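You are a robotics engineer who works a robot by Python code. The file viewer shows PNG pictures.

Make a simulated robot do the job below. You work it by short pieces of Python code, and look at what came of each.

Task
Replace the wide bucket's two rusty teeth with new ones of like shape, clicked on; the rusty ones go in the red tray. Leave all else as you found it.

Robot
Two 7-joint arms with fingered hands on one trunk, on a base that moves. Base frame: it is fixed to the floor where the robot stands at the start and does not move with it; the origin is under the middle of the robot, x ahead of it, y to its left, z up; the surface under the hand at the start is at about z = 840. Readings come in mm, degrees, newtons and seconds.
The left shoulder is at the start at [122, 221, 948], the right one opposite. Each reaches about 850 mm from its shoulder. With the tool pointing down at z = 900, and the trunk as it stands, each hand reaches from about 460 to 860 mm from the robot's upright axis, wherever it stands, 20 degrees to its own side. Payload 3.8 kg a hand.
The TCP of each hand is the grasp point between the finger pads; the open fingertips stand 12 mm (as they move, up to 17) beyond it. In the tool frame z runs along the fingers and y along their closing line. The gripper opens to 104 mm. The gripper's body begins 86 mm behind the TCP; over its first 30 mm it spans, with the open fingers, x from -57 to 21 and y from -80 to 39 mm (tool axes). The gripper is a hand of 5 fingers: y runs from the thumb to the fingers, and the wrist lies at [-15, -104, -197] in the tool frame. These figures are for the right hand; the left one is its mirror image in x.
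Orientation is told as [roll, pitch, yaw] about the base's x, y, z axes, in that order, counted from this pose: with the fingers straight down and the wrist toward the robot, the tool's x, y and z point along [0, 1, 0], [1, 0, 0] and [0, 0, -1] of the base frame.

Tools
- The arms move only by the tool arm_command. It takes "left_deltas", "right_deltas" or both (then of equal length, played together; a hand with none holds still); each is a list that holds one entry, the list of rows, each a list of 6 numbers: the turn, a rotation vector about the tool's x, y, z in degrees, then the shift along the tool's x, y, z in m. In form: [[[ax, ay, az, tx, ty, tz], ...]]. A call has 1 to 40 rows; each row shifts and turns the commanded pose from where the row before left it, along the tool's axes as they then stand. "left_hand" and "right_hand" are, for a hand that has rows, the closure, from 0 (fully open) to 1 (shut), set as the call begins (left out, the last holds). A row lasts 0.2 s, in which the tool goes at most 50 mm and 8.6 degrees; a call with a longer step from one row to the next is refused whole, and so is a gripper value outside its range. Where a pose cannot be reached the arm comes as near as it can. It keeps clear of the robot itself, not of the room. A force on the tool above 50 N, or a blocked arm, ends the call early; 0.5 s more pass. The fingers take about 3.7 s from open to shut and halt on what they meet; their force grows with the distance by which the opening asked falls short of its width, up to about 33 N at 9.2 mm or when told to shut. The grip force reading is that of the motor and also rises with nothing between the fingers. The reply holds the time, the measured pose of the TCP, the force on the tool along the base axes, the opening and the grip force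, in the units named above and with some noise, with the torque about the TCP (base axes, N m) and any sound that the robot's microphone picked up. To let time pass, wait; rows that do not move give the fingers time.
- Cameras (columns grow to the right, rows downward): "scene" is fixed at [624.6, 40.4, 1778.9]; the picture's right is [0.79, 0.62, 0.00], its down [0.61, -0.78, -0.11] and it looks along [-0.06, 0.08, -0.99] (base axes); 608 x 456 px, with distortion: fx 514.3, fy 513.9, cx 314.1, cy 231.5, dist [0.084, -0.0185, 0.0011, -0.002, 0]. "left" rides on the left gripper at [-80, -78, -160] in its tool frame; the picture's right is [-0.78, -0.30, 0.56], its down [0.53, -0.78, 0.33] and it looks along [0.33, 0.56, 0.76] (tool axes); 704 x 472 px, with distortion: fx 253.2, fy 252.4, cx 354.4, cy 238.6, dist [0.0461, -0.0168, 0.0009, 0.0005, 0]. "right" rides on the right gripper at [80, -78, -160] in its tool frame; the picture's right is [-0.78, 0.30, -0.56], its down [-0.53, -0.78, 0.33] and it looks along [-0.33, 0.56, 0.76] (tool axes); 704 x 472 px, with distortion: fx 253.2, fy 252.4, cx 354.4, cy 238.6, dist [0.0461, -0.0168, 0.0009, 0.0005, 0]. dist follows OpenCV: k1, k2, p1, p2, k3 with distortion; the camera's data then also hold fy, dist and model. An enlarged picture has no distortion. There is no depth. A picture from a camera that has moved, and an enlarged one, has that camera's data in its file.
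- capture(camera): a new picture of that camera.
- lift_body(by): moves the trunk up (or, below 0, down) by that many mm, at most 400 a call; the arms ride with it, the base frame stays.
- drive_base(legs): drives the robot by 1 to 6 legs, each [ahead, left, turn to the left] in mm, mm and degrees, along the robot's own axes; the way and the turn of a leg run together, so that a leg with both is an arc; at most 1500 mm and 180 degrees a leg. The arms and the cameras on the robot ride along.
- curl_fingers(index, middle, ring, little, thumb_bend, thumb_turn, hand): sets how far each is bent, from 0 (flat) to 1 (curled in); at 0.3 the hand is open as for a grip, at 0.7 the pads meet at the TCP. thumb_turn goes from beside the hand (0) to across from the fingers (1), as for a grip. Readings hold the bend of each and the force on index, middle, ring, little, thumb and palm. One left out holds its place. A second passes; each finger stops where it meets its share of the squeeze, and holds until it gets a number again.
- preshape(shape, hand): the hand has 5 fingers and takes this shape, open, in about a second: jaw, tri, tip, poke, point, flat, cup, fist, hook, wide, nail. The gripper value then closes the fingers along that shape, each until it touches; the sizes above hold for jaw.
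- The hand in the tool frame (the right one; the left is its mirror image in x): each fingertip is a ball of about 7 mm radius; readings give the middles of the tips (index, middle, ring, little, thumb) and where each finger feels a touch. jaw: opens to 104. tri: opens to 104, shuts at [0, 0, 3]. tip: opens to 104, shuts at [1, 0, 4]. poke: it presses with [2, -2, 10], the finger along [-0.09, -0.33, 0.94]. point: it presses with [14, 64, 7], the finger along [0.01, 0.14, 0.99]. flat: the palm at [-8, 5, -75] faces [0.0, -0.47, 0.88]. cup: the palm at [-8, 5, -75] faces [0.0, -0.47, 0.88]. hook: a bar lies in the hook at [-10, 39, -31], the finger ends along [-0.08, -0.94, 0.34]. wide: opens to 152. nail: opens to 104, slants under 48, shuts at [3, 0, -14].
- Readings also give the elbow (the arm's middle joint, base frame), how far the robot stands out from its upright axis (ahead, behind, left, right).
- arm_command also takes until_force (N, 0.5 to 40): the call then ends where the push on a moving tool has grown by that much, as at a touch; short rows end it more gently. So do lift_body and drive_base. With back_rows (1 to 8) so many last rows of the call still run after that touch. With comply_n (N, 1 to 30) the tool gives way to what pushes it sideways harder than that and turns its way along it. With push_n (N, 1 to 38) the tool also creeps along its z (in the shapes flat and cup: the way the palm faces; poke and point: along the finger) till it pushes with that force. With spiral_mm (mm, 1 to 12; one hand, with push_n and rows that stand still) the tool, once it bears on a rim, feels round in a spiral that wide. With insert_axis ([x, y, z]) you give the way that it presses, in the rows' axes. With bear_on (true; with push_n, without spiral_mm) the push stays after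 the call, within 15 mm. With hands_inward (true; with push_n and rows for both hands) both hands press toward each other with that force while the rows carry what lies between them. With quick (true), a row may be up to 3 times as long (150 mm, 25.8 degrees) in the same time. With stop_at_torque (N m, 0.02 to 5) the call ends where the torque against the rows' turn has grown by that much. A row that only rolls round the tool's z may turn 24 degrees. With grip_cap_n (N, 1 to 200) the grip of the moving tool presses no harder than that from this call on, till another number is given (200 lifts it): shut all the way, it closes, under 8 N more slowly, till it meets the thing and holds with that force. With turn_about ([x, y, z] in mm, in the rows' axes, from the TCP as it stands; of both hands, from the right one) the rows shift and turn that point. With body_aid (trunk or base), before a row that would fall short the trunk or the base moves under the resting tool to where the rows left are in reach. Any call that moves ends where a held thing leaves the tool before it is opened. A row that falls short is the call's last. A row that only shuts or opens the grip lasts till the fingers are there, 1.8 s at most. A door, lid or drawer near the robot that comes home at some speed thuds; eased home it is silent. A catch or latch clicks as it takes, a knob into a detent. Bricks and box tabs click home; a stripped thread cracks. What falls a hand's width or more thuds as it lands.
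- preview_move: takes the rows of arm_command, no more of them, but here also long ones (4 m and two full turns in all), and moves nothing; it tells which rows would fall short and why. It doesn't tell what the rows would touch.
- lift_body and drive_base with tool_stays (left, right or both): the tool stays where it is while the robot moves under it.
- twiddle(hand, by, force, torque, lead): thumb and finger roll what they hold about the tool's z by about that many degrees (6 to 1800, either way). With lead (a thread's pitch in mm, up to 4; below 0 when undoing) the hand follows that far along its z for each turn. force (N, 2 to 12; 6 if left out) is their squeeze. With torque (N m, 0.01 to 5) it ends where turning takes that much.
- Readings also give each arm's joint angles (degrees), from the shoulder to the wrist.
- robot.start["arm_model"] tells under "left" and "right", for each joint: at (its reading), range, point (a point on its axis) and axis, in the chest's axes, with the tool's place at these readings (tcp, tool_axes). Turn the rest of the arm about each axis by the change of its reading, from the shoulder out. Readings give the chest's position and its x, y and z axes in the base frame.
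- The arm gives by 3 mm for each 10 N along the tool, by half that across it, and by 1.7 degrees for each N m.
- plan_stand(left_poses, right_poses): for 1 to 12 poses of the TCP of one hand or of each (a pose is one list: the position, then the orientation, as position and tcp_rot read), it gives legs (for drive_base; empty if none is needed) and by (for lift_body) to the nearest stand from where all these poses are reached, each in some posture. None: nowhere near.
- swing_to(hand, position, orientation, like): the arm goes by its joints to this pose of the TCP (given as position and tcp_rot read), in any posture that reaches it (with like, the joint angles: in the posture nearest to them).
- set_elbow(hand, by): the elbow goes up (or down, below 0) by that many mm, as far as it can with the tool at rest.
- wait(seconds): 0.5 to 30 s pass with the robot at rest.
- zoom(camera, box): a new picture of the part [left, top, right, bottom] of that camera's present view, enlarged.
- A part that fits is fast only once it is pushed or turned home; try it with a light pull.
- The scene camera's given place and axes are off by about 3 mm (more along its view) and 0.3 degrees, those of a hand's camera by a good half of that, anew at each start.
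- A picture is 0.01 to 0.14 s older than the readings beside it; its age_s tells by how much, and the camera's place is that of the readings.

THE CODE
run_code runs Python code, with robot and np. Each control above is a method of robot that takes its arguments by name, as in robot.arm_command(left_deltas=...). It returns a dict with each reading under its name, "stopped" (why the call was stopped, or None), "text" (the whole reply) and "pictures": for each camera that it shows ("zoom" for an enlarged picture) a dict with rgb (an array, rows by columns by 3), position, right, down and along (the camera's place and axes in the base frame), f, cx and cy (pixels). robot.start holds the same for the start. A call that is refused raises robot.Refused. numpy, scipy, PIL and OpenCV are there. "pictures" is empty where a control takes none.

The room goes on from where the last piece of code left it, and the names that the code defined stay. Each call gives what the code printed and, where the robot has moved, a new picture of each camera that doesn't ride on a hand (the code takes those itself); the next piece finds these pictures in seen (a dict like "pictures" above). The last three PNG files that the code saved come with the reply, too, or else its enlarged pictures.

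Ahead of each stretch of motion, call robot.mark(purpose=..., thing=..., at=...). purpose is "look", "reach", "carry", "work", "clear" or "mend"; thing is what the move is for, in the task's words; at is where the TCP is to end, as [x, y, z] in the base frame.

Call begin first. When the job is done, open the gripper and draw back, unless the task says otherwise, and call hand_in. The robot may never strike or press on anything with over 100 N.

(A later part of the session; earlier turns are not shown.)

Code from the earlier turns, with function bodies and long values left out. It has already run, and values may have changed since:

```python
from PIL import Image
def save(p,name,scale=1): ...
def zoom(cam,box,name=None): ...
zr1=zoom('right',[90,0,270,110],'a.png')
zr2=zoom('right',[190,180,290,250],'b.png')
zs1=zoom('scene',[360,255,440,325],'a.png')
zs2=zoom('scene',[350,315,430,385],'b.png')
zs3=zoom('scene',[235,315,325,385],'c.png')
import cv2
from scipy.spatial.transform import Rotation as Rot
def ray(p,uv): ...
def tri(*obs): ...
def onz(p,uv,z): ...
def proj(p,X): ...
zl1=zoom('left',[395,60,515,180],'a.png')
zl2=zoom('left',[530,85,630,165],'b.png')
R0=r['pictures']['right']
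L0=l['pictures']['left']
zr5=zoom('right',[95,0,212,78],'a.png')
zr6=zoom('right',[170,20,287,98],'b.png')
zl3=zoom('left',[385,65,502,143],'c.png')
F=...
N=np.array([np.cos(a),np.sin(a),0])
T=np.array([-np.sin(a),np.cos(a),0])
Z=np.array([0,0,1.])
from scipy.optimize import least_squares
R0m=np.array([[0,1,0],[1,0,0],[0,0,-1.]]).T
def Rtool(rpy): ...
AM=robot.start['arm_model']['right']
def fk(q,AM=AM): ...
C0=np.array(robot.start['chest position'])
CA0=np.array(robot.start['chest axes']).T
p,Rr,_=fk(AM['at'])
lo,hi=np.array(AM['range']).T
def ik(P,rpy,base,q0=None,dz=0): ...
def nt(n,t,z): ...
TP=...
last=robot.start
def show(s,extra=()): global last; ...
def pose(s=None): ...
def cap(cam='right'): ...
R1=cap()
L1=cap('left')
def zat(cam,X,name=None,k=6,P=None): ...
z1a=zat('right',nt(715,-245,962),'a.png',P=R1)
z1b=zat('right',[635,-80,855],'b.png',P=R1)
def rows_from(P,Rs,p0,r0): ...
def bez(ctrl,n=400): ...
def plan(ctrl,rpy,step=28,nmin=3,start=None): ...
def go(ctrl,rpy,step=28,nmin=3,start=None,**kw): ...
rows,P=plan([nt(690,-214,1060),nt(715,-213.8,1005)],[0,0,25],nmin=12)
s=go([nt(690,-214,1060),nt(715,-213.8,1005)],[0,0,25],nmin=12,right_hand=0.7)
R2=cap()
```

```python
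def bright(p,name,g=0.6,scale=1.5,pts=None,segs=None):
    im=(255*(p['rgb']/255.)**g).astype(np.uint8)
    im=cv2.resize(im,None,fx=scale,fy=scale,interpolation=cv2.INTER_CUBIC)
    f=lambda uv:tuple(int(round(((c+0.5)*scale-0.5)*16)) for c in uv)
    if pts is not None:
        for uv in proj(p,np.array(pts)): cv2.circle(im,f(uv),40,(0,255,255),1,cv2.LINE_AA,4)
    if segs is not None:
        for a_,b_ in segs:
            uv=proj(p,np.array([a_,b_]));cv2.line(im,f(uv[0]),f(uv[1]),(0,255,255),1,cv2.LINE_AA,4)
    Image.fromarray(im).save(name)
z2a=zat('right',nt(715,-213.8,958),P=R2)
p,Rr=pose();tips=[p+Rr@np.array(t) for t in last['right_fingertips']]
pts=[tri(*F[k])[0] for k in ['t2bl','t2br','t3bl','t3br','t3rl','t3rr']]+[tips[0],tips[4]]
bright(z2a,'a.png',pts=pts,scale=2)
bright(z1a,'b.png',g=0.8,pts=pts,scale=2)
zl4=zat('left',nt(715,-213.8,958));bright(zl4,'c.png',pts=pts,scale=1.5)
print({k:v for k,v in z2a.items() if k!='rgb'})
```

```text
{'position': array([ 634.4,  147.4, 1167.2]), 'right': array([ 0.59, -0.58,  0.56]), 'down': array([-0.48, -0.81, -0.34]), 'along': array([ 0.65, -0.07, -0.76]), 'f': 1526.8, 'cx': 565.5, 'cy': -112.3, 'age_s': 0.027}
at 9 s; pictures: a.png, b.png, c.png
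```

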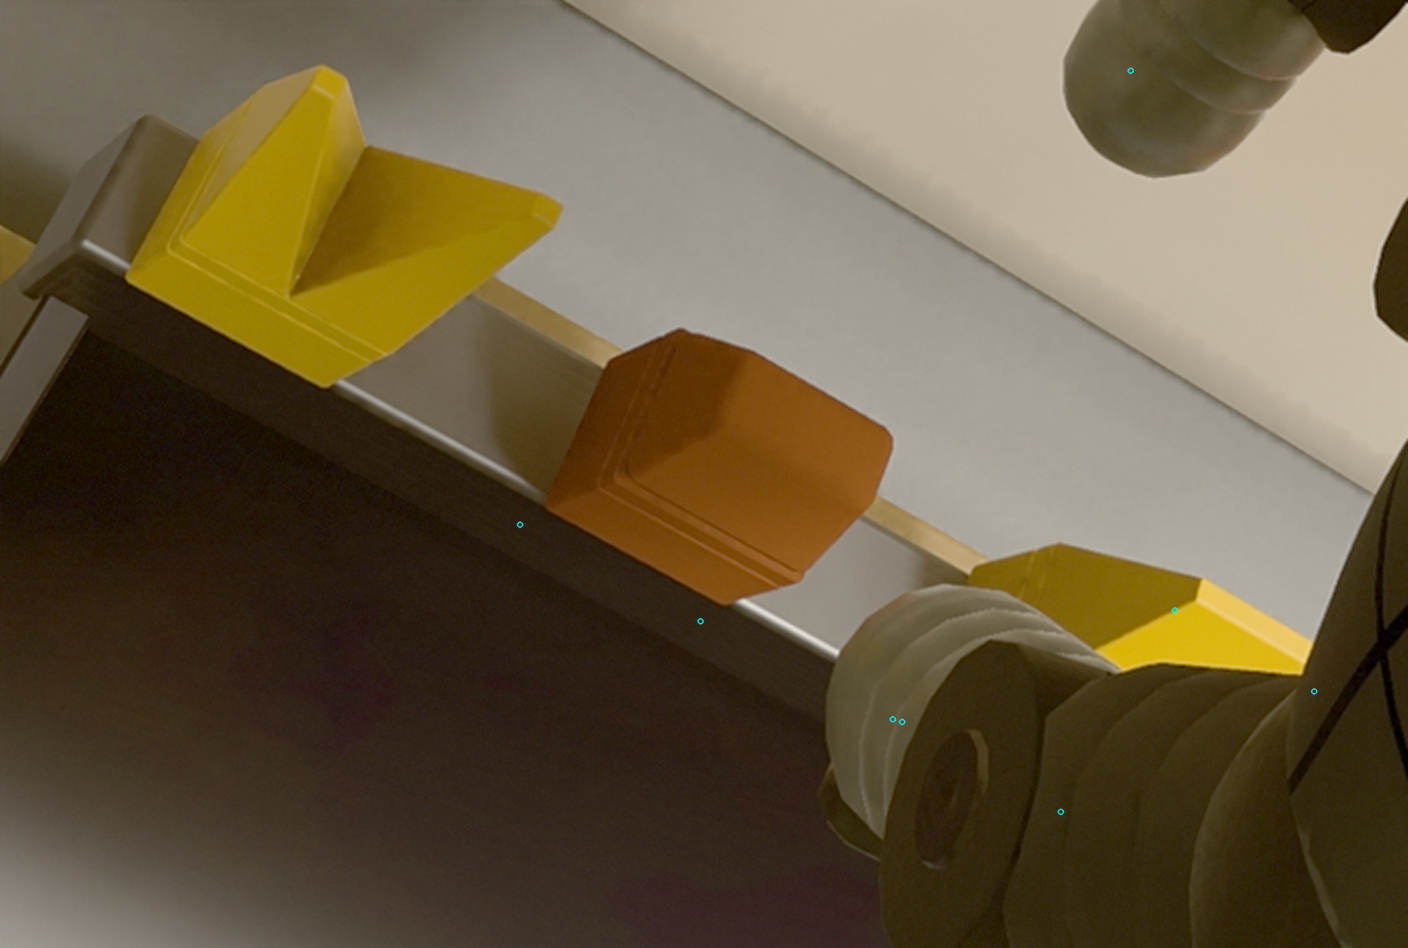

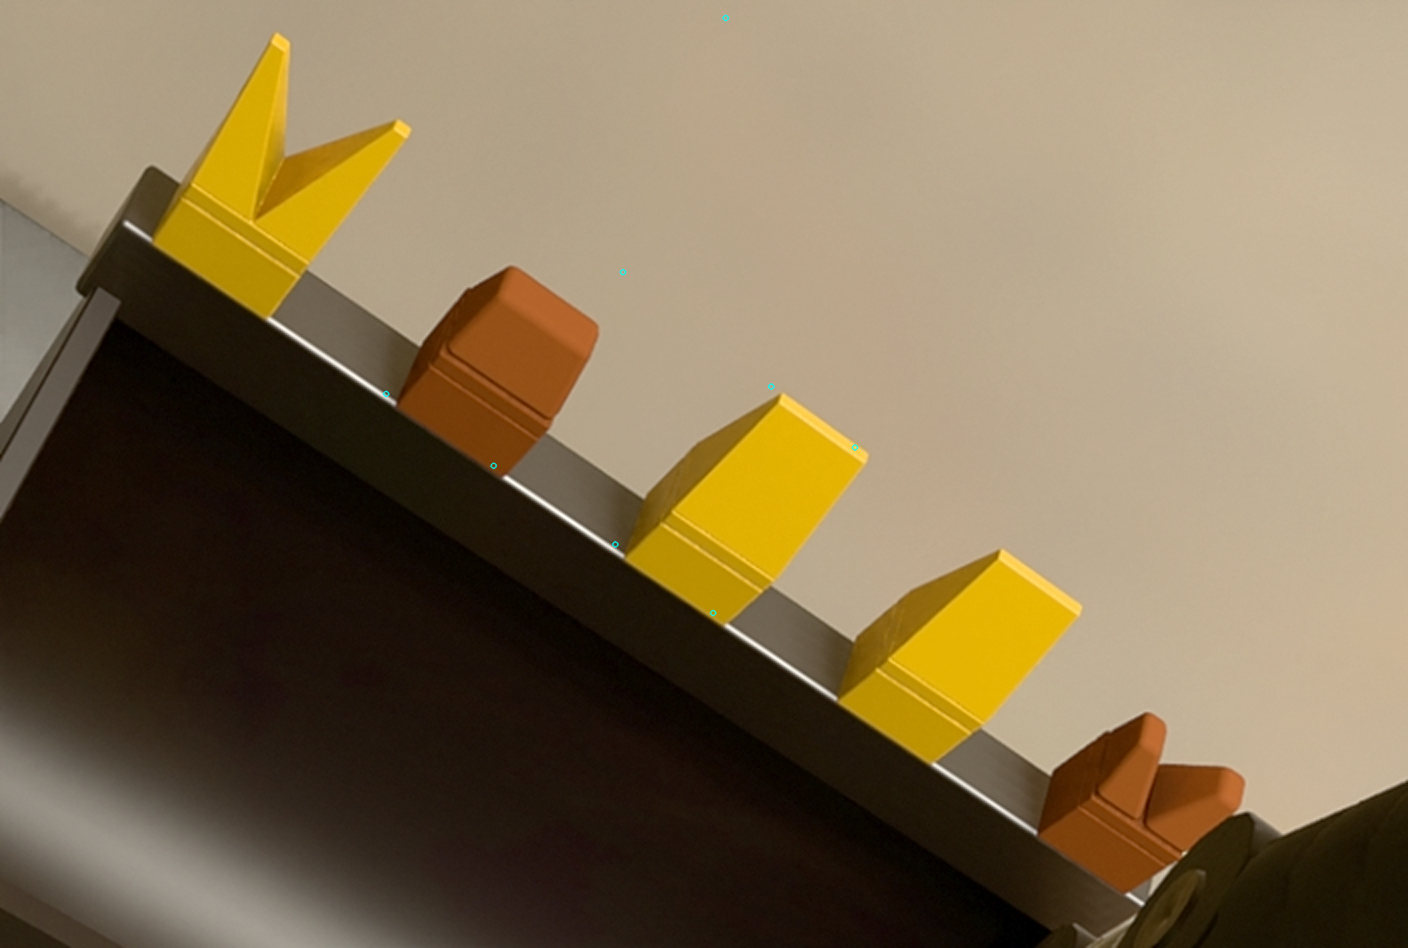

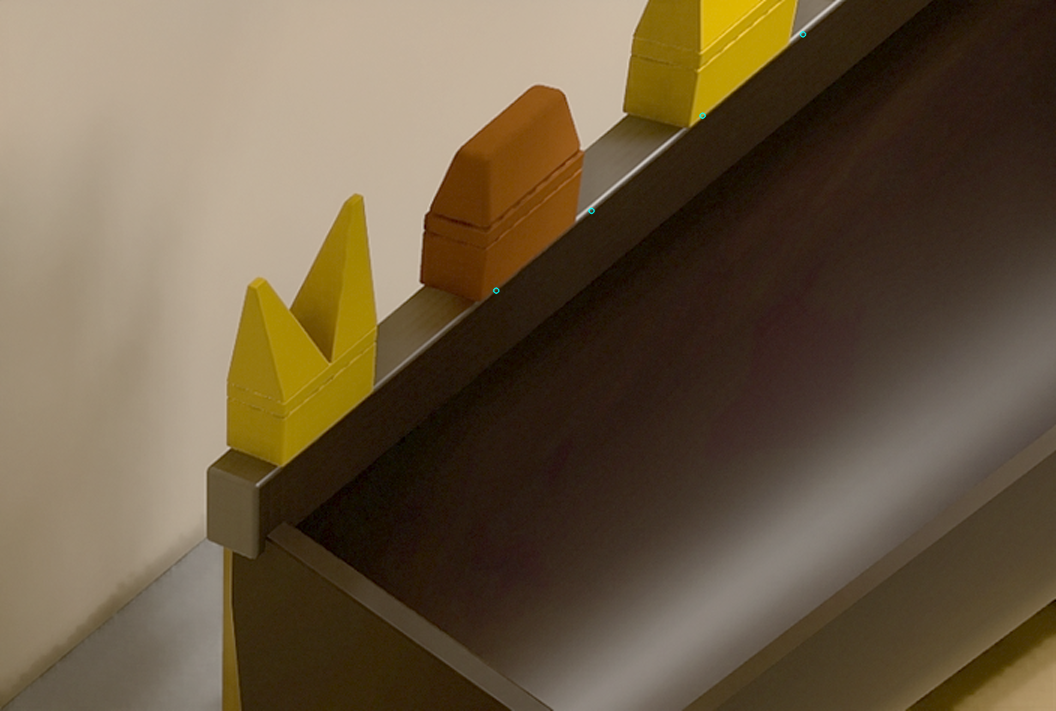

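```python
np.set_printoptions(precision=4)
for i in range(4):
    c=robot.capture(camera='right');pp=c['pictures']['right'];print(pp['position'],pp['along'],[k for k in c.keys()][:6])
np.set_printoptions(precision=2)
print(p+Rr@[80,-78,-160])
h=lambda u,v,s=2:((u+0.5)/s-0.5,(v+0.5)/s-0.5)
F['t2bl']+=[(z2a,h(546,506)),(z1a,h(397,405)),(zl4,h(481,301,1.5))]
F['t2br']+=[(z2a,h(726,605)),(z1a,h(501,477)),(zl4,h(576,219,1.5))]
F['t3bl']+=[(z1a,h(625,555)),(zl4,h(689,127,1.5))]
F['t3br']+=[(z1a,h(723,623))]
F['t4bl']+=[(z1a,h(837,697))];F['t4br']+=[(z1a,h(931,763))]
F['t5bl']+=[(z1a,h(1038,832))];F['t5br']+=[(z1a,h(1126,894))]
F['t3rl']+=[(z2a,h(1201,588)),(z1a,h(782,398)),(zs2,(372,20))]
F['t3rr']+=[(z1a,h(866,458)),(zs2,(355,87))]
F['t4rl']+=[(z1a,h(1002,554)),(zs2,(340,167))]
F['t4rr']+=[(z1a,h(1079,610)),(zs2,(323,238))]
F['t1tl']=[(z2a,h(327,82)),(z1a,h(280,42)),(zl4,h(257,283,1.5))]
F['t1tr']=[(z2a,h(546,210)),(z1a,h(402,128)),(zl4,h(355,198,1.5))]
F['t1bl']=[(z2a,h(126,276)),(z1a,h(153,240)),(zl4,h(281,466,1.5)),(zr5,(76,104))]
F['t1br']=[(z2a,h(326,388)),(z1a,h(266,319)),(zl4,h(373,388,1.5)),(zr5,(191,158))]
F['Atl']+=[(z1b,(281,210)),(zs3,(296,87))];F['Atr']+=[(z1b,(328,251)),(zs3,(263,143))]
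F['Abl']+=[(z1b,(215,243))];F['Abr']+=[(z1b,(258,282))]
F['Btl']+=[(z1b,(499,245)),(zs3,(291,356))];F['Btr']+=[(zs3,(273,405))]
F['Bbl']+=[(z1b,(425,275))];F['Bbr']+=[(z1b,(468,302))]
camid={}
def reg(cam,*ps):
    for q in ps: camid[id(q)]=cam
reg('right',zr1,zr2,zr5,zr6,z1a,z1b,z2a);reg('left',zl1,zl2,zl3,zl4);reg('scene',zs1,zs2,zs3)
def corr(p,x):
    Rc=np.array([p['right'],p['down'],p['along']]).T
    R2_=Rc@Rot.from_rotvec(np.radians(x[3:6])).as_matrix()
    q=dict(p);q['position']=np.array(p['position'])+Rc@x[:3];q['right'],q['down'],q['along']=R2_.T
    return q
KN=[(z2a,tips[0],h(1160,80),0.7),(z2a,tips[4],h(950,707),0.9)]
def BA():
    keys=list(F);X0=np.array([tri(*F[k])[0] for k in keys]);cams=['right','left','scene']
    st={}
    for k in keys:
        for q,_ in F[k]:
            if camid[id(q)]!='scene': st.setdefault(tuple(np.round(q['position'],1)),len(st))
    def cp(x,q):
        i=cams.index(camid[id(q)]);e=x[6*i:6*i+6].copy();j=st.get(tuple(np.round(q['position'],1)))
        if j is not None: e=e+x[18+6*j:24+6*j]
        return corr(q,e)
    o=18+6*len(st)
    def f(x):
        res=[x[:18]/np.r_[[1.7]*3,[.17]*3,[1.7]*3,[.17]*3,3,3,6,[.3]*3],x[18:o]/np.tile([.25]*3+[.05]*3,len(st))];cache={}
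        for i,k in enumerate(keys):
            for q,uv in F[k]:
                if id(q) not in cache: cache[id(q)]=cp(x,q)
                res.append((proj(cache[id(q)],x[o+3*i:o+3*i+3])[0]-uv)/1.2)
        for q,X,uv,sg in KN:
            res.append((proj(cp(x,q),X)[0]-uv)/(sg*q['f']/np.linalg.norm(X-q['position'])))
        return np.concatenate(res)
    s_=least_squares(f,np.r_[np.zeros(o),X0.ravel()],loss='soft_l1',max_nfev=25);x=s_.x
    print('rms',np.sqrt(np.mean(s_.fun**2)),'stations',len(st))
    return {c:x[6*i:6*i+6] for i,c in enumerate(cams)},{k:x[o+3*i:o+3*i+3] for i,k in enumerate(keys)}
CE,PT=BA();print(CE)
for k,X in PT.items(): print(k,X,'n,t',round(X@N,1),round(X@T,1))
```

```text
[ 634.4  147.4 1167.2] [ 0.6477 -0.0659 -0.7591] ['stopped', 'text', 'taken', 'pictures']
[ 634.4  147.4 1167.2] [ 0.6477 -0.0659 -0.7591] ['stopped', 'text', 'taken', 'pictures']
[ 634.4  147.4 1167.2] [ 0.6477 -0.0659 -0.7591] ['stopped', 'text', 'taken', 'pictures']
[ 634.4  147.4 1167.2] [ 0.6477 -0.0659 -0.7591] ['stopped', 'text', 'taken', 'pictures']
[ 632.49  147.9  1167.63]
rms 0.9049901645817551 stations 5
{'right': array([-2.13, -0.26,  1.94,  0.08,  0.08,  0.11]), 'left': array([-1.19,  1.68, -1.6 , -0.01, -0.01, -0.02]), 'scene': array([-1.41, -0.01, 12.81,  0.14,  0.01,  0.28])}
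t3rl [753.63  82.94 978.07] n,t 718.1 -243.3
t3rr [758.75  70.28 978.43] n,t 717.4 -257.0
t4rl [768.76  50.3  977.9 ] n,t 718.0 -279.3
t4rr [773.88  37.78 978.37] n,t 717.3 -292.8
t2bl [732.25 114.26 944.4 ] n,t 711.9 -205.9
t2br [739.05  99.1  944.67] n,t 711.7 -222.5
t3bl [747.52  81.66 944.54] n,t 712.0 -241.9
t3br [754.29  66.66 944.42] n,t 711.8 -258.4
t4bl [762.82  49.04 944.29] n,t 712.1 -277.9
t4br [768.98  33.85 944.8 ] n,t 711.2 -294.3
t5bl [777.18  16.28 944.88] n,t 711.2 -313.7
t5br [783.72   1.07 945.07] n,t 710.7 -330.2
Atl [617.4  -50.88 873.37] n,t 538.1 -307.0
Atr [619.45 -67.57 873.65] n,t 532.9 -323.0
Abl [611.15 -51.66 840.59] n,t 532.1 -305.1
Abr [613.4  -68.33 839.78] n,t 527.1 -321.2
Btl [ 658.91 -105.93  873.45] n,t 552.4 -374.5
Btr [ 662.83 -118.54  873.79] n,t 550.6 -387.6
Bbl [ 653.07 -106.22  839.65] n,t 547.0 -372.3
Bbr [ 657.93 -122.43  839.5 ] n,t 544.5 -389.0
t1tl [722.88 149.86 977.69] n,t 718.5 -169.7
t1tr [729.75 134.41 978.07] n,t 718.2 -186.6
t1bl [717.29 147.17 944.46] n,t 712.3 -169.8
t1br [724.05 131.79 944.62] n,t 711.9 -186.6
at 9 s; pictures: none, as the robot has not moved
```

```python
np.set_printoptions(precision=3)
def camR(q):
    U,_,V=np.linalg.svd(np.array([q['right'],q['down'],q['along']]).T);return U@V
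for q,pp,rp in [(R0,[517.3,-189.4,1081.9],[0,0,0.1]),(R1,[550.4,-1.3,1081.5],[0,.1,19.9]),(R1,[549.9,-1.5,1082.4],[0,.1,20]),(R2,last['right_position'],last['right_tcp_rot'])]:
    Rt=Rtool(rp);print(Rt.T@(q['position']-pp),(Rt.T@camR(q)).T.ravel())
pf,Rf,_=fk(AM['at']);pf=CA0@pf+C0;Rf=CA0@Rf
print(Rf.T@(R0['position']-pf),(Rf.T@camR(R0)).T.ravel())
print(c['text'],c['taken'])
print(last['text'])
```

```text
[  82.537  -78.656 -159.7  ] [-0.776  0.295 -0.557 -0.534 -0.777  0.334 -0.334  0.557  0.76 ]
[  79.864  -77.825 -159.864] [-0.776  0.294 -0.558 -0.533 -0.778  0.332 -0.337  0.555  0.76 ]
[  80.016  -77.146 -158.966] [-0.776  0.292 -0.558 -0.532 -0.779  0.332 -0.338  0.554  0.76 ]
[  78.746  -76.482 -159.565] [-0.776  0.298 -0.557 -0.536 -0.776  0.332 -0.333  0.556  0.761]
[  82.1    -79.228 -159.825] [-0.776  0.296 -0.557 -0.536 -0.776  0.334 -0.334  0.558  0.76 ]
taken 
time: 9.1
left_position: [327.5, 374.1, 1174.7]
left_tcp_rot: [-0.1, 0.0, 19.9]
left_contact_force: [0.0, 0.1, 0.3]
left_moment: [0.01, 0.02, 0.02]
left_grip_width: 103.8
left_grip_force: 0.3
left_shape: jaw
left_bend: [0.3, 0.3, 0.3, 0.3, 0.3, 0.97]
left_finger forces: [0.0, 0.1, 0.0, 0.0, 0.0, 0.0]
left_fingertips: [[-5.8, 58.0, 3.4], [11.0, 59.1, 3.6], [27.7, 59.9, -1.0], [42.9, 56.4, -19.5], [-0.3, -58.6, 1.5]]
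left_joint angles: [168.2, 52.9, -78.3, 92.4, 103.0, -115.1, 43.6]
left_elbow: [71.7, 488.5, 1114.9]
right_position: [737.5, 108.6, 1007.9]
right_tcp_rot: [0.1, -0.3, 24.8]
right_contact_force: [-0.7, 0.2, -0.3]
right_moment: [-0.02, -0.02, 0.02]
right_grip_width: 31.8
right_grip_force: 0.1
right_shape: tip
right_bend: [0.58, 0.93, 0.95, 0.96, 0.58, 1.0]
right_finger forces: [0.0, 0.1, 0.0, 0.1, 0.0, 0.0]
right_fingertips: [[-0.1, 22.3, 3.3], [-8.8, -4.7, -46.8], [-24.6, -6.6, -54.4], [-36.9, -7.9, -61.7], [0.0, -23.7, 3.7]]
right_joint angles: [131.3, 25.5, -73.0, 59.5, 73.5, -86.7, 27.6]
right_elbow: [467.4, -173.6, 1039.9]
right joints allow a turn about the tool's z of: [60.0, -50.0]
trunk travel left (down, up): [-59.0, 398.0]
robot x, y, heading: [-0.5, 1.4, 19.8]
stands out: [778.0, 354.0, 508.0, 396.0]
chest position: [80.4, 29.3, 963.5]
chest axes: [[0.8632, 0.3119, -0.397], [-0.3398, 0.9405, -0.0001], [0.3734, 0.135, 0.9178]]
at 9 s; pictures: none, as the robot has not moved
```

```python
for q,pp,rp in [(L0,[435.1,239.4,1174.1],[0,0,-.1]),(L1,[327.5,374.2,1174.5],[-.2,0,19.9]),(zl4,[327.5,374.1,1174.7],[-.1,0,19.9])]:
    Rt=Rtool(rp);print(q['position'],Rt.T@(q['position']-pp),(Rt.T@camR(q)).T.ravel())
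for q in [R0,zr1,zr2,zr5,R1,z1a,R2,z2a]: print(q['position'],q['along'])
```

```text
[ 358.3  160.5 1333.8] [ -79.034  -76.662 -159.7  ] [-0.777 -0.295  0.556  0.534 -0.777  0.333  0.334  0.555  0.762]
[ 282.9  272.2 1334.3] [ -81.286  -76.656 -159.517] [-0.773 -0.298  0.559  0.537 -0.777  0.329  0.336  0.555  0.761]
[ 282.9  272.3 1334.3] [ -80.819  -76.587 -159.459] [-0.775 -0.298  0.558  0.537 -0.777  0.33   0.335  0.555  0.761]
[ 438.5 -107.  1241.6] [ 0.557 -0.334 -0.76 ]
[ 438.5 -107.  1241.6] [ 0.557 -0.334 -0.76 ]
[ 438.5 -107.  1241.6] [ 0.557 -0.334 -0.76 ]
[ 438.5 -107.  1241.6] [ 0.557 -0.334 -0.76 ]
[ 450.3   47.4 1241.5] [ 0.635 -0.129 -0.761]
[ 450.4   47.4 1241.4] [ 0.635 -0.128 -0.761]
[ 634.4  147.4 1167.2] [ 0.648 -0.066 -0.759]
[ 634.4  147.4 1167.2] [ 0.648 -0.066 -0.759]
at 9 s; pictures: none, as the robot has not moved
```

```python
np.set_printoptions(precision=2)
U,_,V=np.linalg.svd(np.array([[-0.776,0.2955,-0.557],[-0.5345,-0.777,0.333],[-0.3345,0.556,0.7605]]).T);RM=U@V;PM=np.array([80,-78,-160.])
def toolc(q):
    Rt=camR(q)@RM.T;return np.array(q['position'])-Rt@PM,Rt
def rpy_of(Rt): return Rot.from_matrix(Rt@R0m.T).as_euler('xyz',degrees=True)
def NT(X): return np.array([X@N,X@T,X[2]])
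pc,Rc=toolc(R2);print(pc,rpy_of(Rc),NT(pc))
tips=[pc+Rc@np.array(t) for t in last['right_fingertips']]
KN=[(z2a,tips[0],h(1160,80),0.7),(z2a,tips[4],h(950,707),0.9)]
def BA(sp=.08,sr=.02):
    keys=list(F);X0=np.array([tri(*F[k])[0] for k in keys]);cams=['right','left','scene']
    st={}
    for k in keys:
        for q,_ in F[k]:
            if camid[id(q)]!='scene': st.setdefault(tuple(np.round(q['position'],1)),len(st))
    def cp(x,q):
        i=cams.index(camid[id(q)]);e=x[6*i:6*i+6].copy();j=st.get(tuple(np.round(q['position'],1)))
        if j is not None: e=e+x[18+6*j:24+6*j]
        return corr(q,e)
    o=18+6*len(st)
    def f(x):
        res=[x[:18]/np.r_[[1.7]*3,[.17]*3,[1.7]*3,[.17]*3,3,3,6,[.3]*3],x[18:o]/np.tile([sp]*3+[sr]*3,len(st))];cache={}
        for i,k in enumerate(keys):
            for q,uv in F[k]:
                if id(q) not in cache: cache[id(q)]=cp(x,q)
                res.append((proj(cache[id(q)],x[o+3*i:o+3*i+3])[0]-uv)/1.2)
        for q,X,uv,sg in KN:
            res.append((proj(cp(x,q),X)[0]-uv)/(sg*q['f']/np.linalg.norm(X-q['position'])))
        return np.concatenate(res)
    s_=least_squares(f,np.r_[np.zeros(o),X0.ravel()],max_nfev=25);x=s_.x
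    print('rms',np.sqrt(np.mean(s_.fun**2)),'stations',len(st),'KN',s_.fun[-2*len(KN):]);print(x[18:o].reshape(-1,6))
    return {c:x[6*i:6*i+6] for i,c in enumerate(cams)},{k:x[o+3*i:o+3*i+3] for i,k in enumerate(keys)}
for sp,sr in [(1.2,.1),(.08,.02)]:
    CE,PT=BA(sp,sr);print(CE)
    for k in ['t1bl','t1br','t2bl','t2br','t3rl','t3rr','t5bl','t5br','Atl','Atr','Abl','Abr','Btl','Btr','Bbl','Bbr']: print(k,PT[k],NT(PT[k]))
```

```text
[ 739.36  108.35 1007.38] [ 0.12 -0.25 24.95] [ 715.88 -214.27 1007.38]
rms 0.7512886991750097 stations 5 KN [ 0.53 -0.8  -1.03  0.89]
[[ 0.55 -0.17  0.51 -0.01  0.03  0.04]
 [-0.71  0.6  -0.81 -0.01 -0.   -0.01]
 [-0.73  0.56  0.24 -0.   -0.02  0.02]
 [-0.17 -0.86 -0.26  0.04 -0.01 -0.06]
 [ 0.03 -0.14 -0.05 -0.    0.01 -0.02]]
{'right': array([-0.69, -0.93,  0.99,  0.09,  0.  ,  0.  ]), 'left': array([-1.37,  0.92, -1.73, -0.02,  0.03, -0.09]), 'scene': array([-2.05,  0.63, 10.75,  0.18,  0.06,  0.3 ])}
t1bl [717.07 147.16 945.97] [ 712.08 -169.67  945.97]
t1br [723.87 131.82 946.09] [ 711.76 -186.45  946.09]
t2bl [732.11 114.33 945.84] [ 711.83 -205.79  945.84]
t2br [738.94  99.19 946.08] [ 711.62 -222.39  946.08]
t3rl [753.61  83.1  979.4 ] [ 718.12 -243.17  979.4 ]
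t3rr [759.22  70.25 979.58] [ 717.78 -257.19  979.58]
t5bl [777.19  16.41 946.3 ] [ 711.31 -313.58  946.3 ]
t5br [783.73   1.21 946.52] [ 710.82 -330.12  946.52]
Atl [617.54 -51.06 874.9 ] [ 538.11 -307.26  874.9 ]
Atr [619.6  -67.74 875.26] [ 532.92 -323.25  875.26]
Abl [611.2  -51.85 842.27] [ 532.02 -305.29  842.27]
Abr [613.45 -68.52 841.49] [ 527.02 -321.35  841.49]
Btl [ 659.06 -106.    875.16] [ 552.52 -374.61  875.16]
Btr [ 662.94 -118.61  875.53] [ 550.7  -387.67  875.53]
Bbl [ 653.06 -106.29  841.54] [ 546.96 -372.32  841.54]
Bbr [ 657.91 -122.46  841.46] [ 544.52 -389.03  841.46]
rms 0.9139456632603403 stations 5 KN [ 0.32  0.74 -1.16  2.46]
[[ 0.08  0.03  0.07 -0.03  0.04  0.03]
 [-0.01  0.02  0.01 -0.01 -0.01  0.  ]
 [ 0.01  0.1  -0.01 -0.02  0.   -0.  ]
 [-0.09 -0.13 -0.05  0.06 -0.04 -0.02]
 [ 0.01 -0.01 -0.02  0.01  0.01 -0.  ]]
{'right': array([-2.08, -0.85,  2.49,  0.27,  0.22,  0.08]), 'left': array([-1.69,  1.78, -1.08,  0.08, -0.04, -0.11]), 'scene': array([-1.84,  0.61, 11.88,  0.12,  0.14,  0.27])}
t1bl [719.01 147.76 944.49] [ 714.09 -169.95  944.49]
t1br [725.8  132.37 944.68] [ 713.74 -186.77  944.68]
t2bl [734.02 114.82 944.51] [ 713.77 -206.15  944.51]
t2br [740.84  99.65 944.79] [ 713.54 -222.78  944.79]
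t3rl [755.23  83.5  978.4 ] [ 719.76 -243.5   978.4 ]
t3rr [760.66  70.56 978.72] [ 719.21 -257.52  978.72]
t5bl [778.71  16.67 945.52] [ 712.8  -313.99  945.52]
t5br [785.26   1.47 945.75] [ 712.31 -330.54  945.75]
Atl [619.28 -50.79 873.32] [ 539.8  -307.76  873.32]
Atr [621.34 -67.49 873.67] [ 534.6  -323.76  873.67]
Abl [613.14 -51.61 840.47] [ 533.89 -305.9   840.47]
Abr [615.4 -68.3 839.7] [ 528.88 -321.98  839.7 ]
Btl [ 660.84 -105.8   873.69] [ 554.21 -375.17  873.69]
Btr [ 664.73 -118.43  874.14] [ 552.4  -388.26  874.14]
Bbl [ 655.08 -106.16  839.82] [ 548.84 -373.06  839.82]
Bbr [ 659.95 -122.37  839.72] [ 546.4  -389.81  839.72]
at 9 s; pictures: none, as the robot has not moved
```

```python
def rel(d,n=4,rpy=None,**kw):
    # straight move by d=(n,t,z) from the commanded pose
    p0,r0=pose();D=nt(*d)
    rows,_=plan([p0+D],rpy if rpy is not None else last['right_tcp_rot'],nmin=n)
    s=robot.arm_command(right_deltas=[rows],**kw);show(s)
    for ln in s['text'].split('\n'):
        if not ln.startswith(('left_','right_','time','trunk','robot x','stands','chest','right joints')): print('>>',ln)
    return s
s=rel((2.8,0,-50),n=7,until_force=5)
R3=cap();bright(R3,'a.png');pc,Rc=toolc(R3);print(NT(pc),rpy_of(Rc))
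z3a=zat('right',pc,P=R3);bright(z3a,'b.png',scale=2)
zl5=zat('left',nt(715,-213.8,958));bright(zl5,'c.png',scale=1.5)
```

```text
time 11.6
stopped None
right_position [741.4, 108.5, 957.6]
right_tcp_rot [0.1, -0.3, 24.8]
right_contact_force [-0.2, -0.7, 0.8]
right_moment [0.02, 0.0, -0.02]
right_grip_width 31.8
right_grip_force 0.1
right_finger forces [0.0, 0.0, 0.0, 0.0, 0.1, 0.1]
right_fingertips [[-0.1, 22.3, 3.3], [-8.8, -4.7, -46.8], [-24.6, -6.6, -54.4], [-36.9, -7.9, -61.7], [0.0, -23.7, 3.7]]
[ 718.41 -213.4   955.71] [ 0.17 -0.19 24.89]
at 12 s; pictures: scene, a.png, b.png, c.png
```

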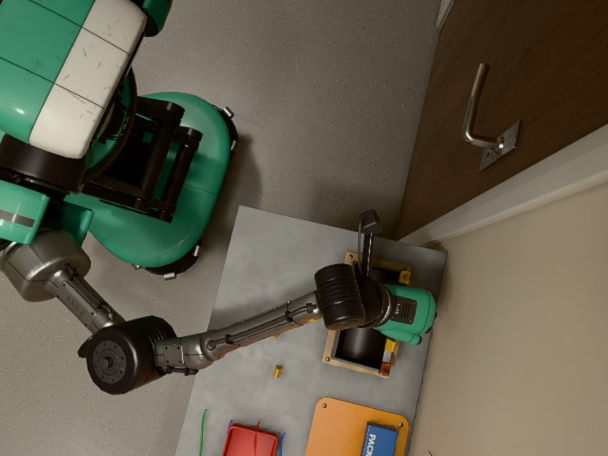

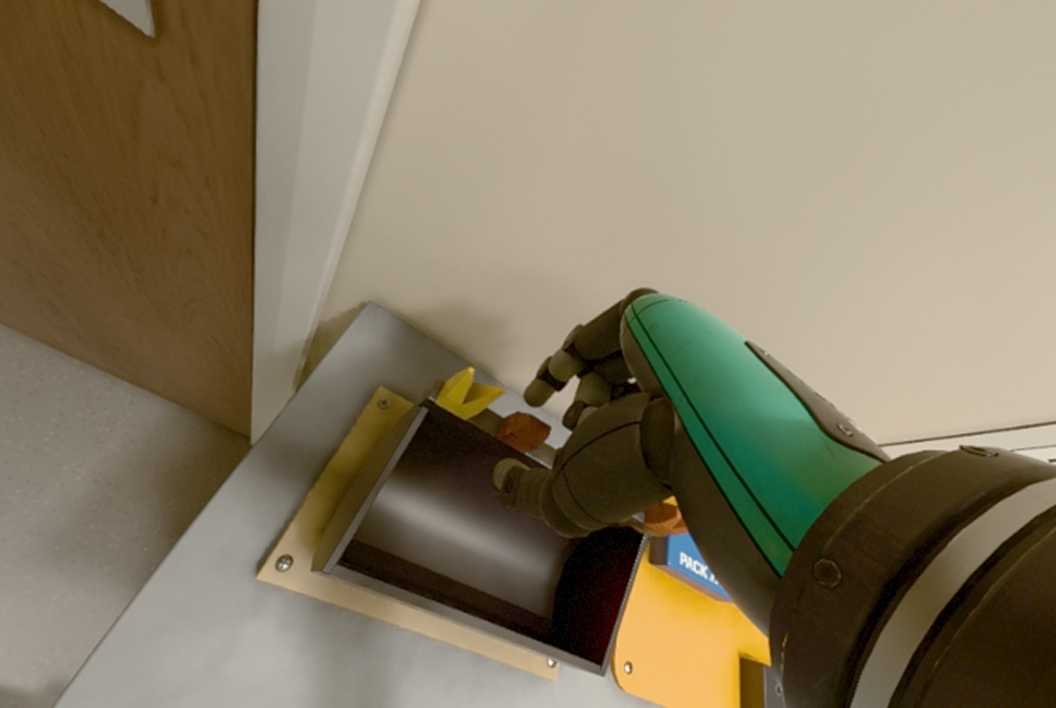

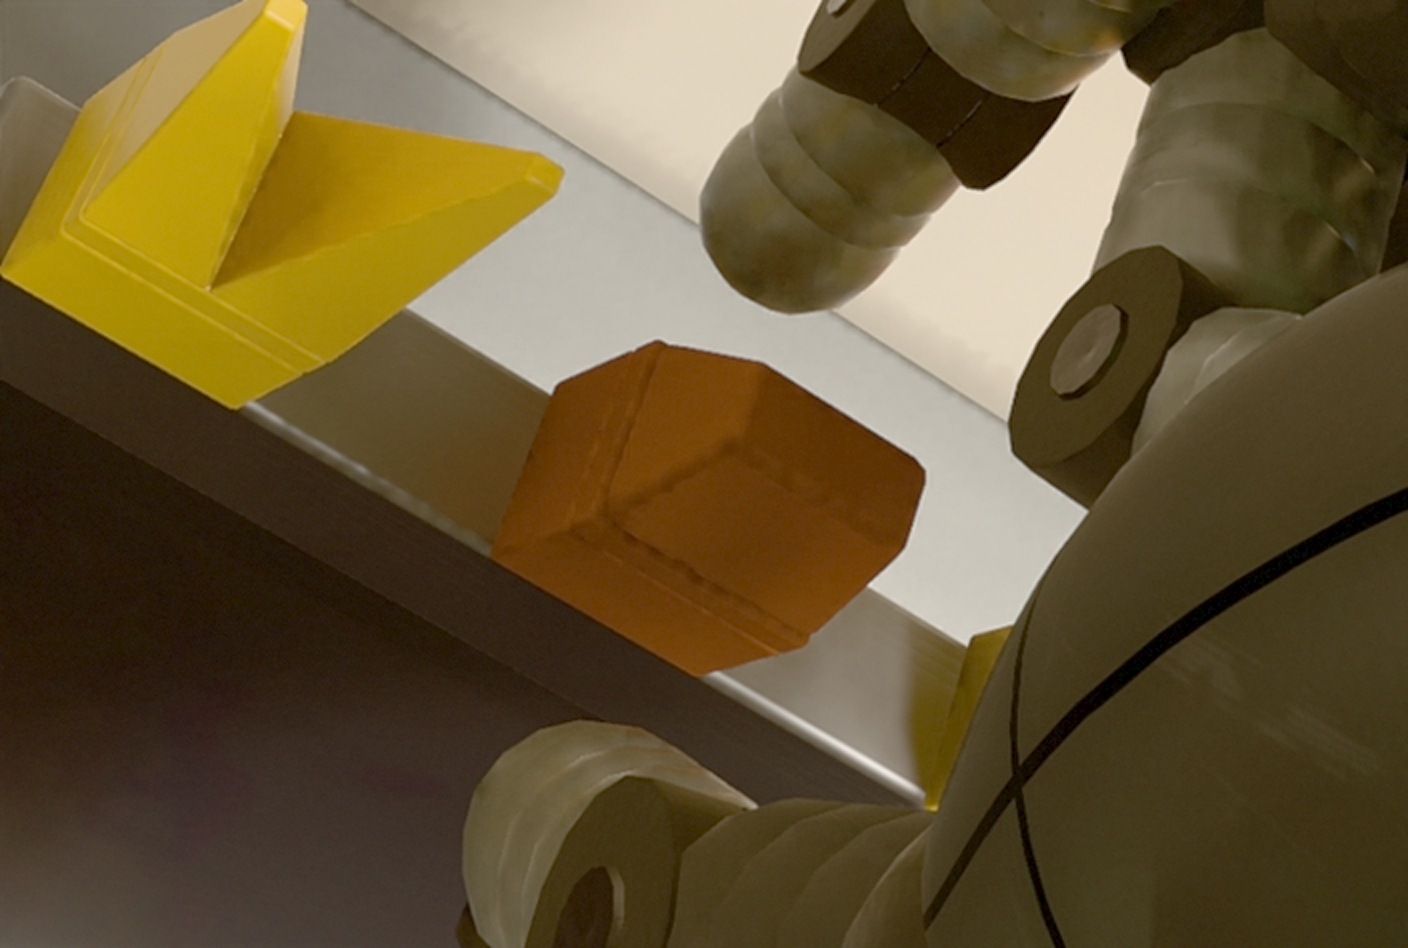

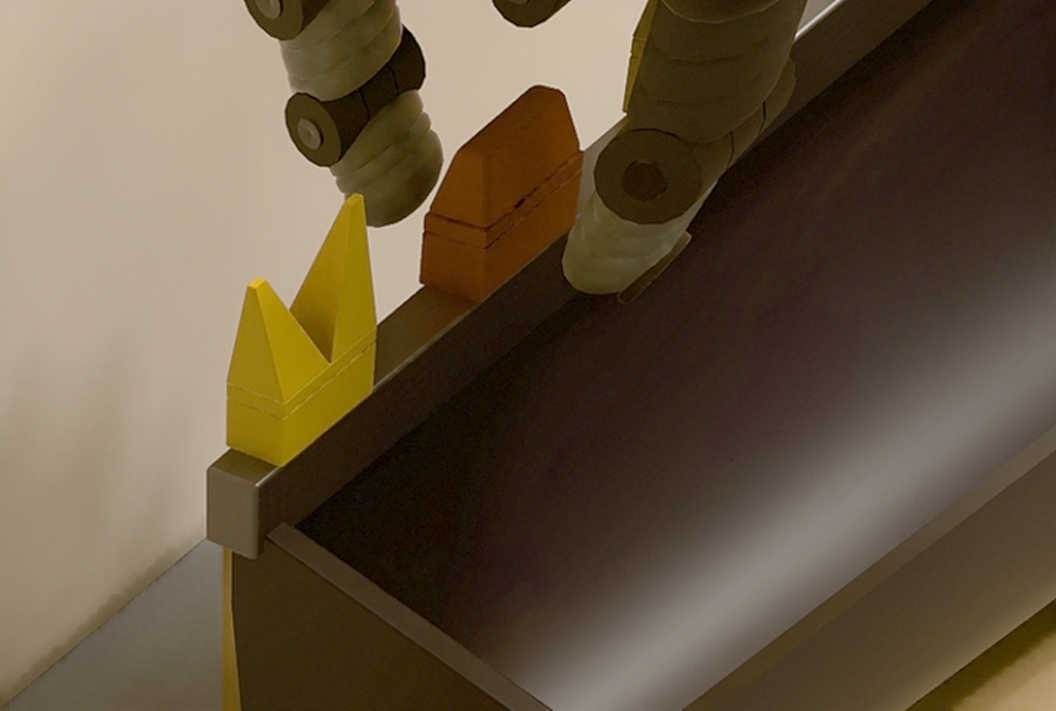

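```python
reg('right',z3a);reg('left',zl5)
F['t2bl']+=[(z3a,h(491,556))];F['t2br']+=[(z3a,h(696,677))];F['t1br']+=[(z3a,h(235,410))];F['t1bl']+=[(z3a,h(0,273))]
F['t1tr']+=[(z3a,h(545,173))];F['t1tl']+=[(z3a,h(285,9))]
F['idx']=[(z3a,h(796,217)),(zl5,h(380,180,1.5))];F['thb']=[(z3a,h(586,843)),(zl5,h(610,247,1.5))]
tips3=[pc+Rc@np.array(t) for t in last['right_fingertips']]
KN=[]
CE,PT=BA(1.0,.08);print(CE)
for k in ['t1bl','t1br','t2bl','t2br','t3rl','t3rr','t5bl','t5br','idx','thb','Abl','Bbl']: print(k,PT[k],NT(PT[k]))
p,Rr=pose();print(NT(p),[NT(p+Rr@np.array(last['right_fingertips'][i])) for i in (0,4)])
```

```text
rms 0.7199751497421103 stations 7 KN [ 0.07 -0.56  1.03  0.59  0.03  0.07 -0.76  0.52 -1.04 -0.09  0.26 -0.28 -0.6   0.32  1.61  0.44  0.3   1.04  0.58 -0.04  0.53 -0.23  0.32  0.46 -0.86  0.21
 -0.54  0.05 -0.26 -0.35 -0.76  0.26  0.46 -0.14 -0.41  0.27 -0.36 -0.79 -0.35  0.46 -0.25 -0.57 -0.33 -0.36  0.06  0.06 -0.12 -0.4   0.58  0.24 -0.03  0.18
  0.35 -0.12  0.75  0.46 -0.13 -0.16  0.5   0.62  0.17 -0.47 -0.61  0.75 -0.32  0.05 -0.39 -0.62 -1.13  1.6   1.58  1.08  0.04 -1.49  1.02  0.63  1.6  -4.52
 -2.68 -0.87 -1.02  0.36 -1.85 -0.79 -2.36  5.69  0.61  0.89  0.39 -1.02  0.64  0.15  1.27 -2.33  0.68 -0.45  0.28  0.5  -0.14  0.03 -0.45  0.01 -0.05 -0.33
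 -0.14  0.02 -0.01 -0.31  0.16  0.29 -0.49  0.05  0.9  -0.11  0.33  0.91  0.51 -0.09 -0.01 -0.04  0.37  0.44 -0.13  0.44 -0.52 -0.65 -0.15  0.08 -0.34 -0.19
  0.07  0.26 -0.02 -0.2  -0.36  0.15  0.16  0.61  0.08 -0.04  0.1   0.01 -0.1  -0.08  0.18 -0.29 -0.19 -0.02 -0.28  0.48  0.31 -0.26  0.37  0.25 -0.23 -0.15
  0.19  0.28  0.38  0.26  0.63 -0.29  0.44 -0.71  0.25  0.07  0.28  0.27  0.24 -0.4   0.02 -0.36  0.14 -0.06 -0.35 -0.44 -0.54  0.42 -0.04  0.27 -0.14 -0.44
 -0.27 -0.12 -0.31 -0.57 -0.13  0.59  0.65  1.19  0.29  0.23 -0.27 -0.25  0.17  0.16 -0.11  0.36 -0.13  0.33  0.23 -0.14  0.04 -0.62 -0.22  0.42  0.02 -0.2
  0.16 -0.42  0.46 -0.08 -0.06 -0.04 -0.27 -0.28 -0.43  0.22  0.25 -0.13  0.01 -0.29 -0.66 -0.06 -0.09  0.56  0.    0.25 -0.74 -0.06  0.6  -0.42 -0.07  0.33
  0.09 -0.64 -0.02 -0.1   0.41 -0.33  0.52  0.74 -0.22  0.01  0.24 -0.01 -0.07 -0.31  0.52  0.11  0.1   0.15 -0.26  0.04]
[[ 0.58 -0.04  0.53 -0.02  0.03  0.04]
 [-0.86  0.21 -0.54  0.   -0.02 -0.03]
 [-0.76  0.26  0.46 -0.01 -0.03  0.02]
 [-0.36 -0.79 -0.35  0.04 -0.02 -0.05]
 [-0.33 -0.36  0.06  0.01 -0.01 -0.03]
 [ 0.58  0.24 -0.03  0.01  0.03 -0.01]
 [ 0.75  0.46 -0.13 -0.01  0.04  0.05]]
{'right': array([ 0.11, -0.95,  1.75,  0.1 ,  0.  ,  0.01]), 'left': array([-1.29,  0.89, -1.77, -0.02,  0.04, -0.05]), 'scene': array([-1.81,  0.97,  9.67,  0.13,  0.09,  0.31])}
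t1bl [718.48 146.91 945.04] [ 713.25 -170.5   945.04]
t1br [725.36 131.58 945.11] [ 713.01 -187.3   945.11]
t2bl [733.65 114.02 944.88] [ 713.1  -206.72  944.88]
t2br [740.45  98.86 945.08] [ 712.86 -223.33  945.08]
t3rl [755.19  82.7  978.53] [ 719.38 -244.21  978.53]
t3rr [760.8   69.81 978.7 ] [ 719.02 -258.26  978.7 ]
t5bl [778.83  15.82 945.31] [ 712.54 -314.81  945.31]
t5br [785.38   0.58 945.52] [ 712.04 -331.39  945.52]
idx [766.43 117.48 948.63] [ 744.27 -217.43  948.63]
thb [726.32  97.05 946.34] [ 699.28 -219.    946.34]
Abl [612.44 -52.59 840.75] [ 532.83 -306.49  840.75]
Bbl [ 654.43 -107.22  840.02] [ 547.8  -373.75  840.02]
[ 717.79 -214.99  957.6 ] [array([ 740.11, -215.17,  954.42]), array([ 694.11, -214.91,  953.78])]
at 12 s; pictures: none, as the robot has not moved
```

```python
del F['idx'],F['thb']
KN=[(z2a,tips[0],h(1160,80),0.7),(z2a,tips[4],h(950,707),0.9)]
def extra(s):
    for ln in s['text'].split('\n'):
        if not ln.startswith(('left_','right_position','right_tcp','right_contact','right_moment','right_grip','right_shape','right_bend','right_finger','right_joint','right_elbow','time','trunk','robot x','stands','chest','right joints')): print('>>',ln)
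def grip(v,n=1,**kw):
    s=robot.arm_command(right_deltas=[[[0]*6]*n],right_hand=v,**kw);show(s);extra(s);return s
s=grip(1.0)
R4=cap();pc,Rc=toolc(R4);print(NT(pc),rpy_of(Rc),NT(pose()[0]))
BOX=None
def zt(name=None,k=6,off=(0,0,0),**kw):
    P=cap();pc,Rc=toolc(P);z=zat('right',pc+Rc@np.array(off),P=P,k=k);reg('right',z)
    if name: bright(z,name,scale=2,**kw)
    return z
z4a=zt('a.png')
zl6=zat('left',nt(715,-213.8,958));bright(zl6,'c.png',scale=1.5)
```

```text
time 13.3
stopped None
right_position [740.9, 108.1, 957.5]
right_tcp_rot [0.1, -0.3, 24.8]
right_contact_force [-1.2, -0.2, 0.2]
right_moment [0.04, -0.04, 0.0]
right_grip_width 7.1
right_grip_force 33.0
right_finger forces [29.6, 0.0, 0.0, 0.1, 30.6, 0.1]
right_fingertips [[0.6, 10.2, 3.3], [-8.8, -3.7, -51.9], [-24.4, -7.2, -60.0], [-35.3, -7.0, -65.9], [-0.4, -10.8, 1.9]]
>> right_mean force: [0.03, -0.1, 0.24]
>> right_touch: [[1.3, 5.7, 4.1], -, -, -, [0.1, -7.5, 2.3]]
[ 717.28 -213.    955.81] [ 0.08 -0.3  24.88] [ 717.17 -215.15  957.5 ]
at 13 s; pictures: scene, a.png, c.png
```

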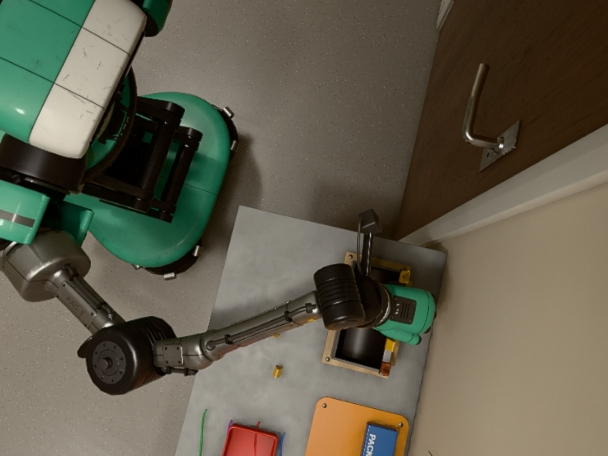

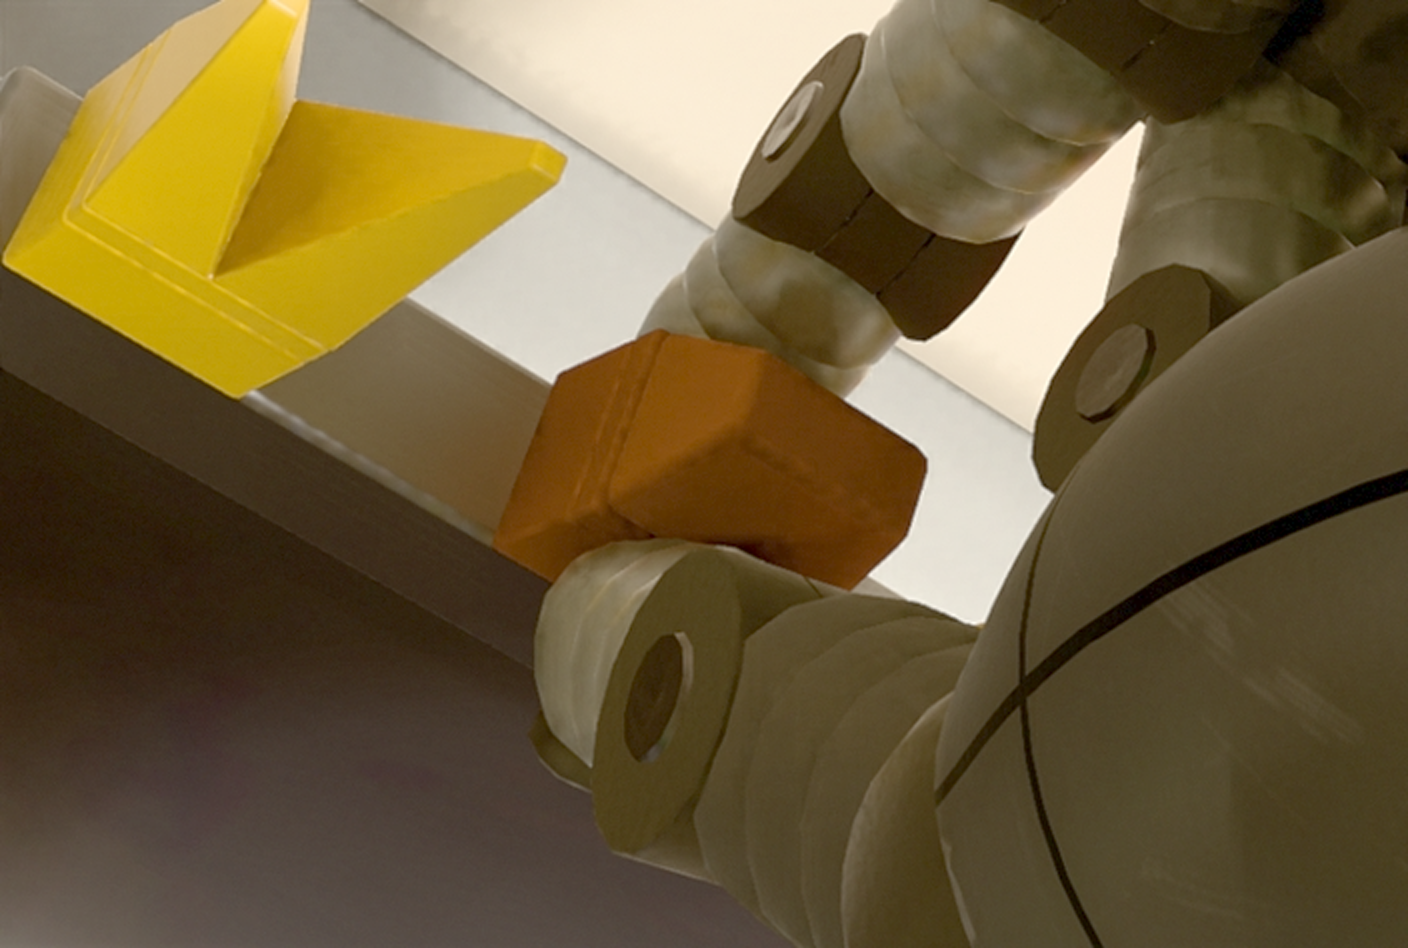

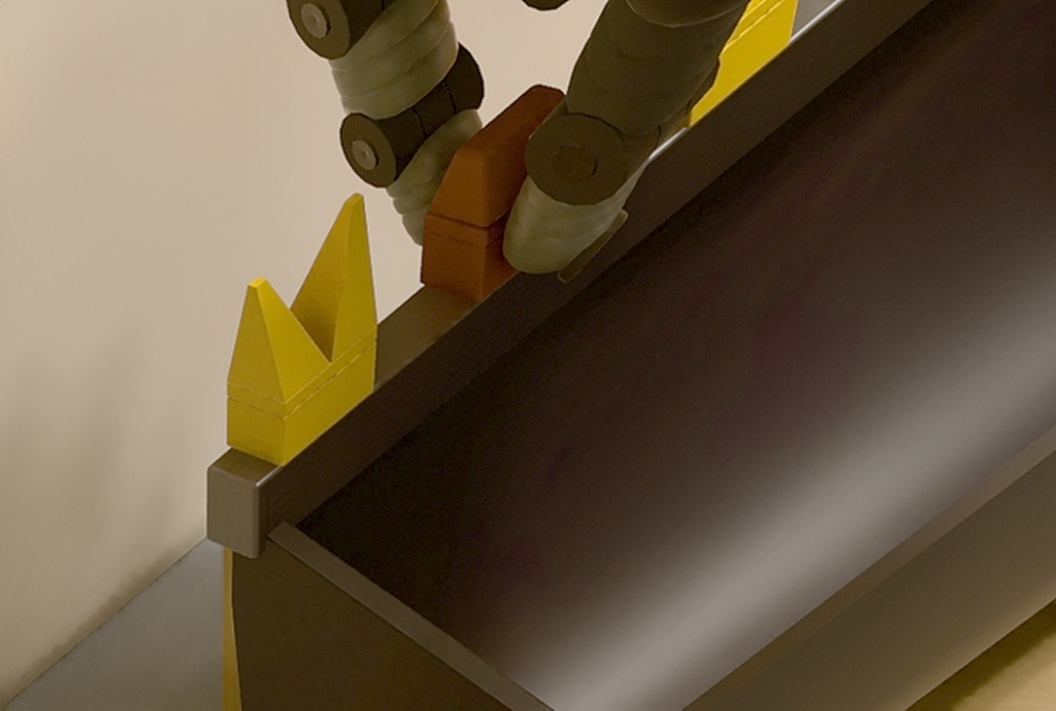

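```python
print([ (z['f'],z['cx'],z['cy']) for z in (z3a,z4a)])
G2=pose()[0].copy()
robot.mark(purpose='work',thing='rusty chisel tooth',at=list(G2+[0,0,22]))
def zrows(ds,**kw):
    s=robot.arm_command(right_deltas=[[[0,0,0,0,0,d/1000] for d in ds]],**kw);show(s);extra(s);return s
s=zrows([-1.5]*6+[-2,-3,-4,-4],until_force=25)
z5a=zt('a.png',off=(0,0,12))
zl7=zat('left',nt(715,-213.8,958));bright(zl7,'c.png',scale=1.5)
```

```text
[(1522.5, 383.7, -43.5), (1522.5, 383.7, -43.5)]
time 15.8
stopped None
right_position [740.5, 110.1, 977.4]
right_tcp_rot [0.1, -0.3, 24.8]
right_contact_force [0.0, 0.4, -0.4]
right_moment [0.03, 0.0, 0.02]
right_grip_width 6.2
right_grip_force 32.9
right_finger forces [30.9, 0.0, 0.0, 0.1, 30.8, 0.1]
right_fingertips [[0.6, 10.2, 3.3], [-9.6, -2.0, -59.0], [-25.0, -3.8, -66.5], [-36.7, -5.4, -70.9], [-2.4, -10.4, 2.2]]
>> right_touch: [[-0.4, 7.0, 4.6], -, -, -, [-2.6, -5.5, 2.1]]
>> heard: pop
at 16 s; pictures: scene, a.png, c.png
```

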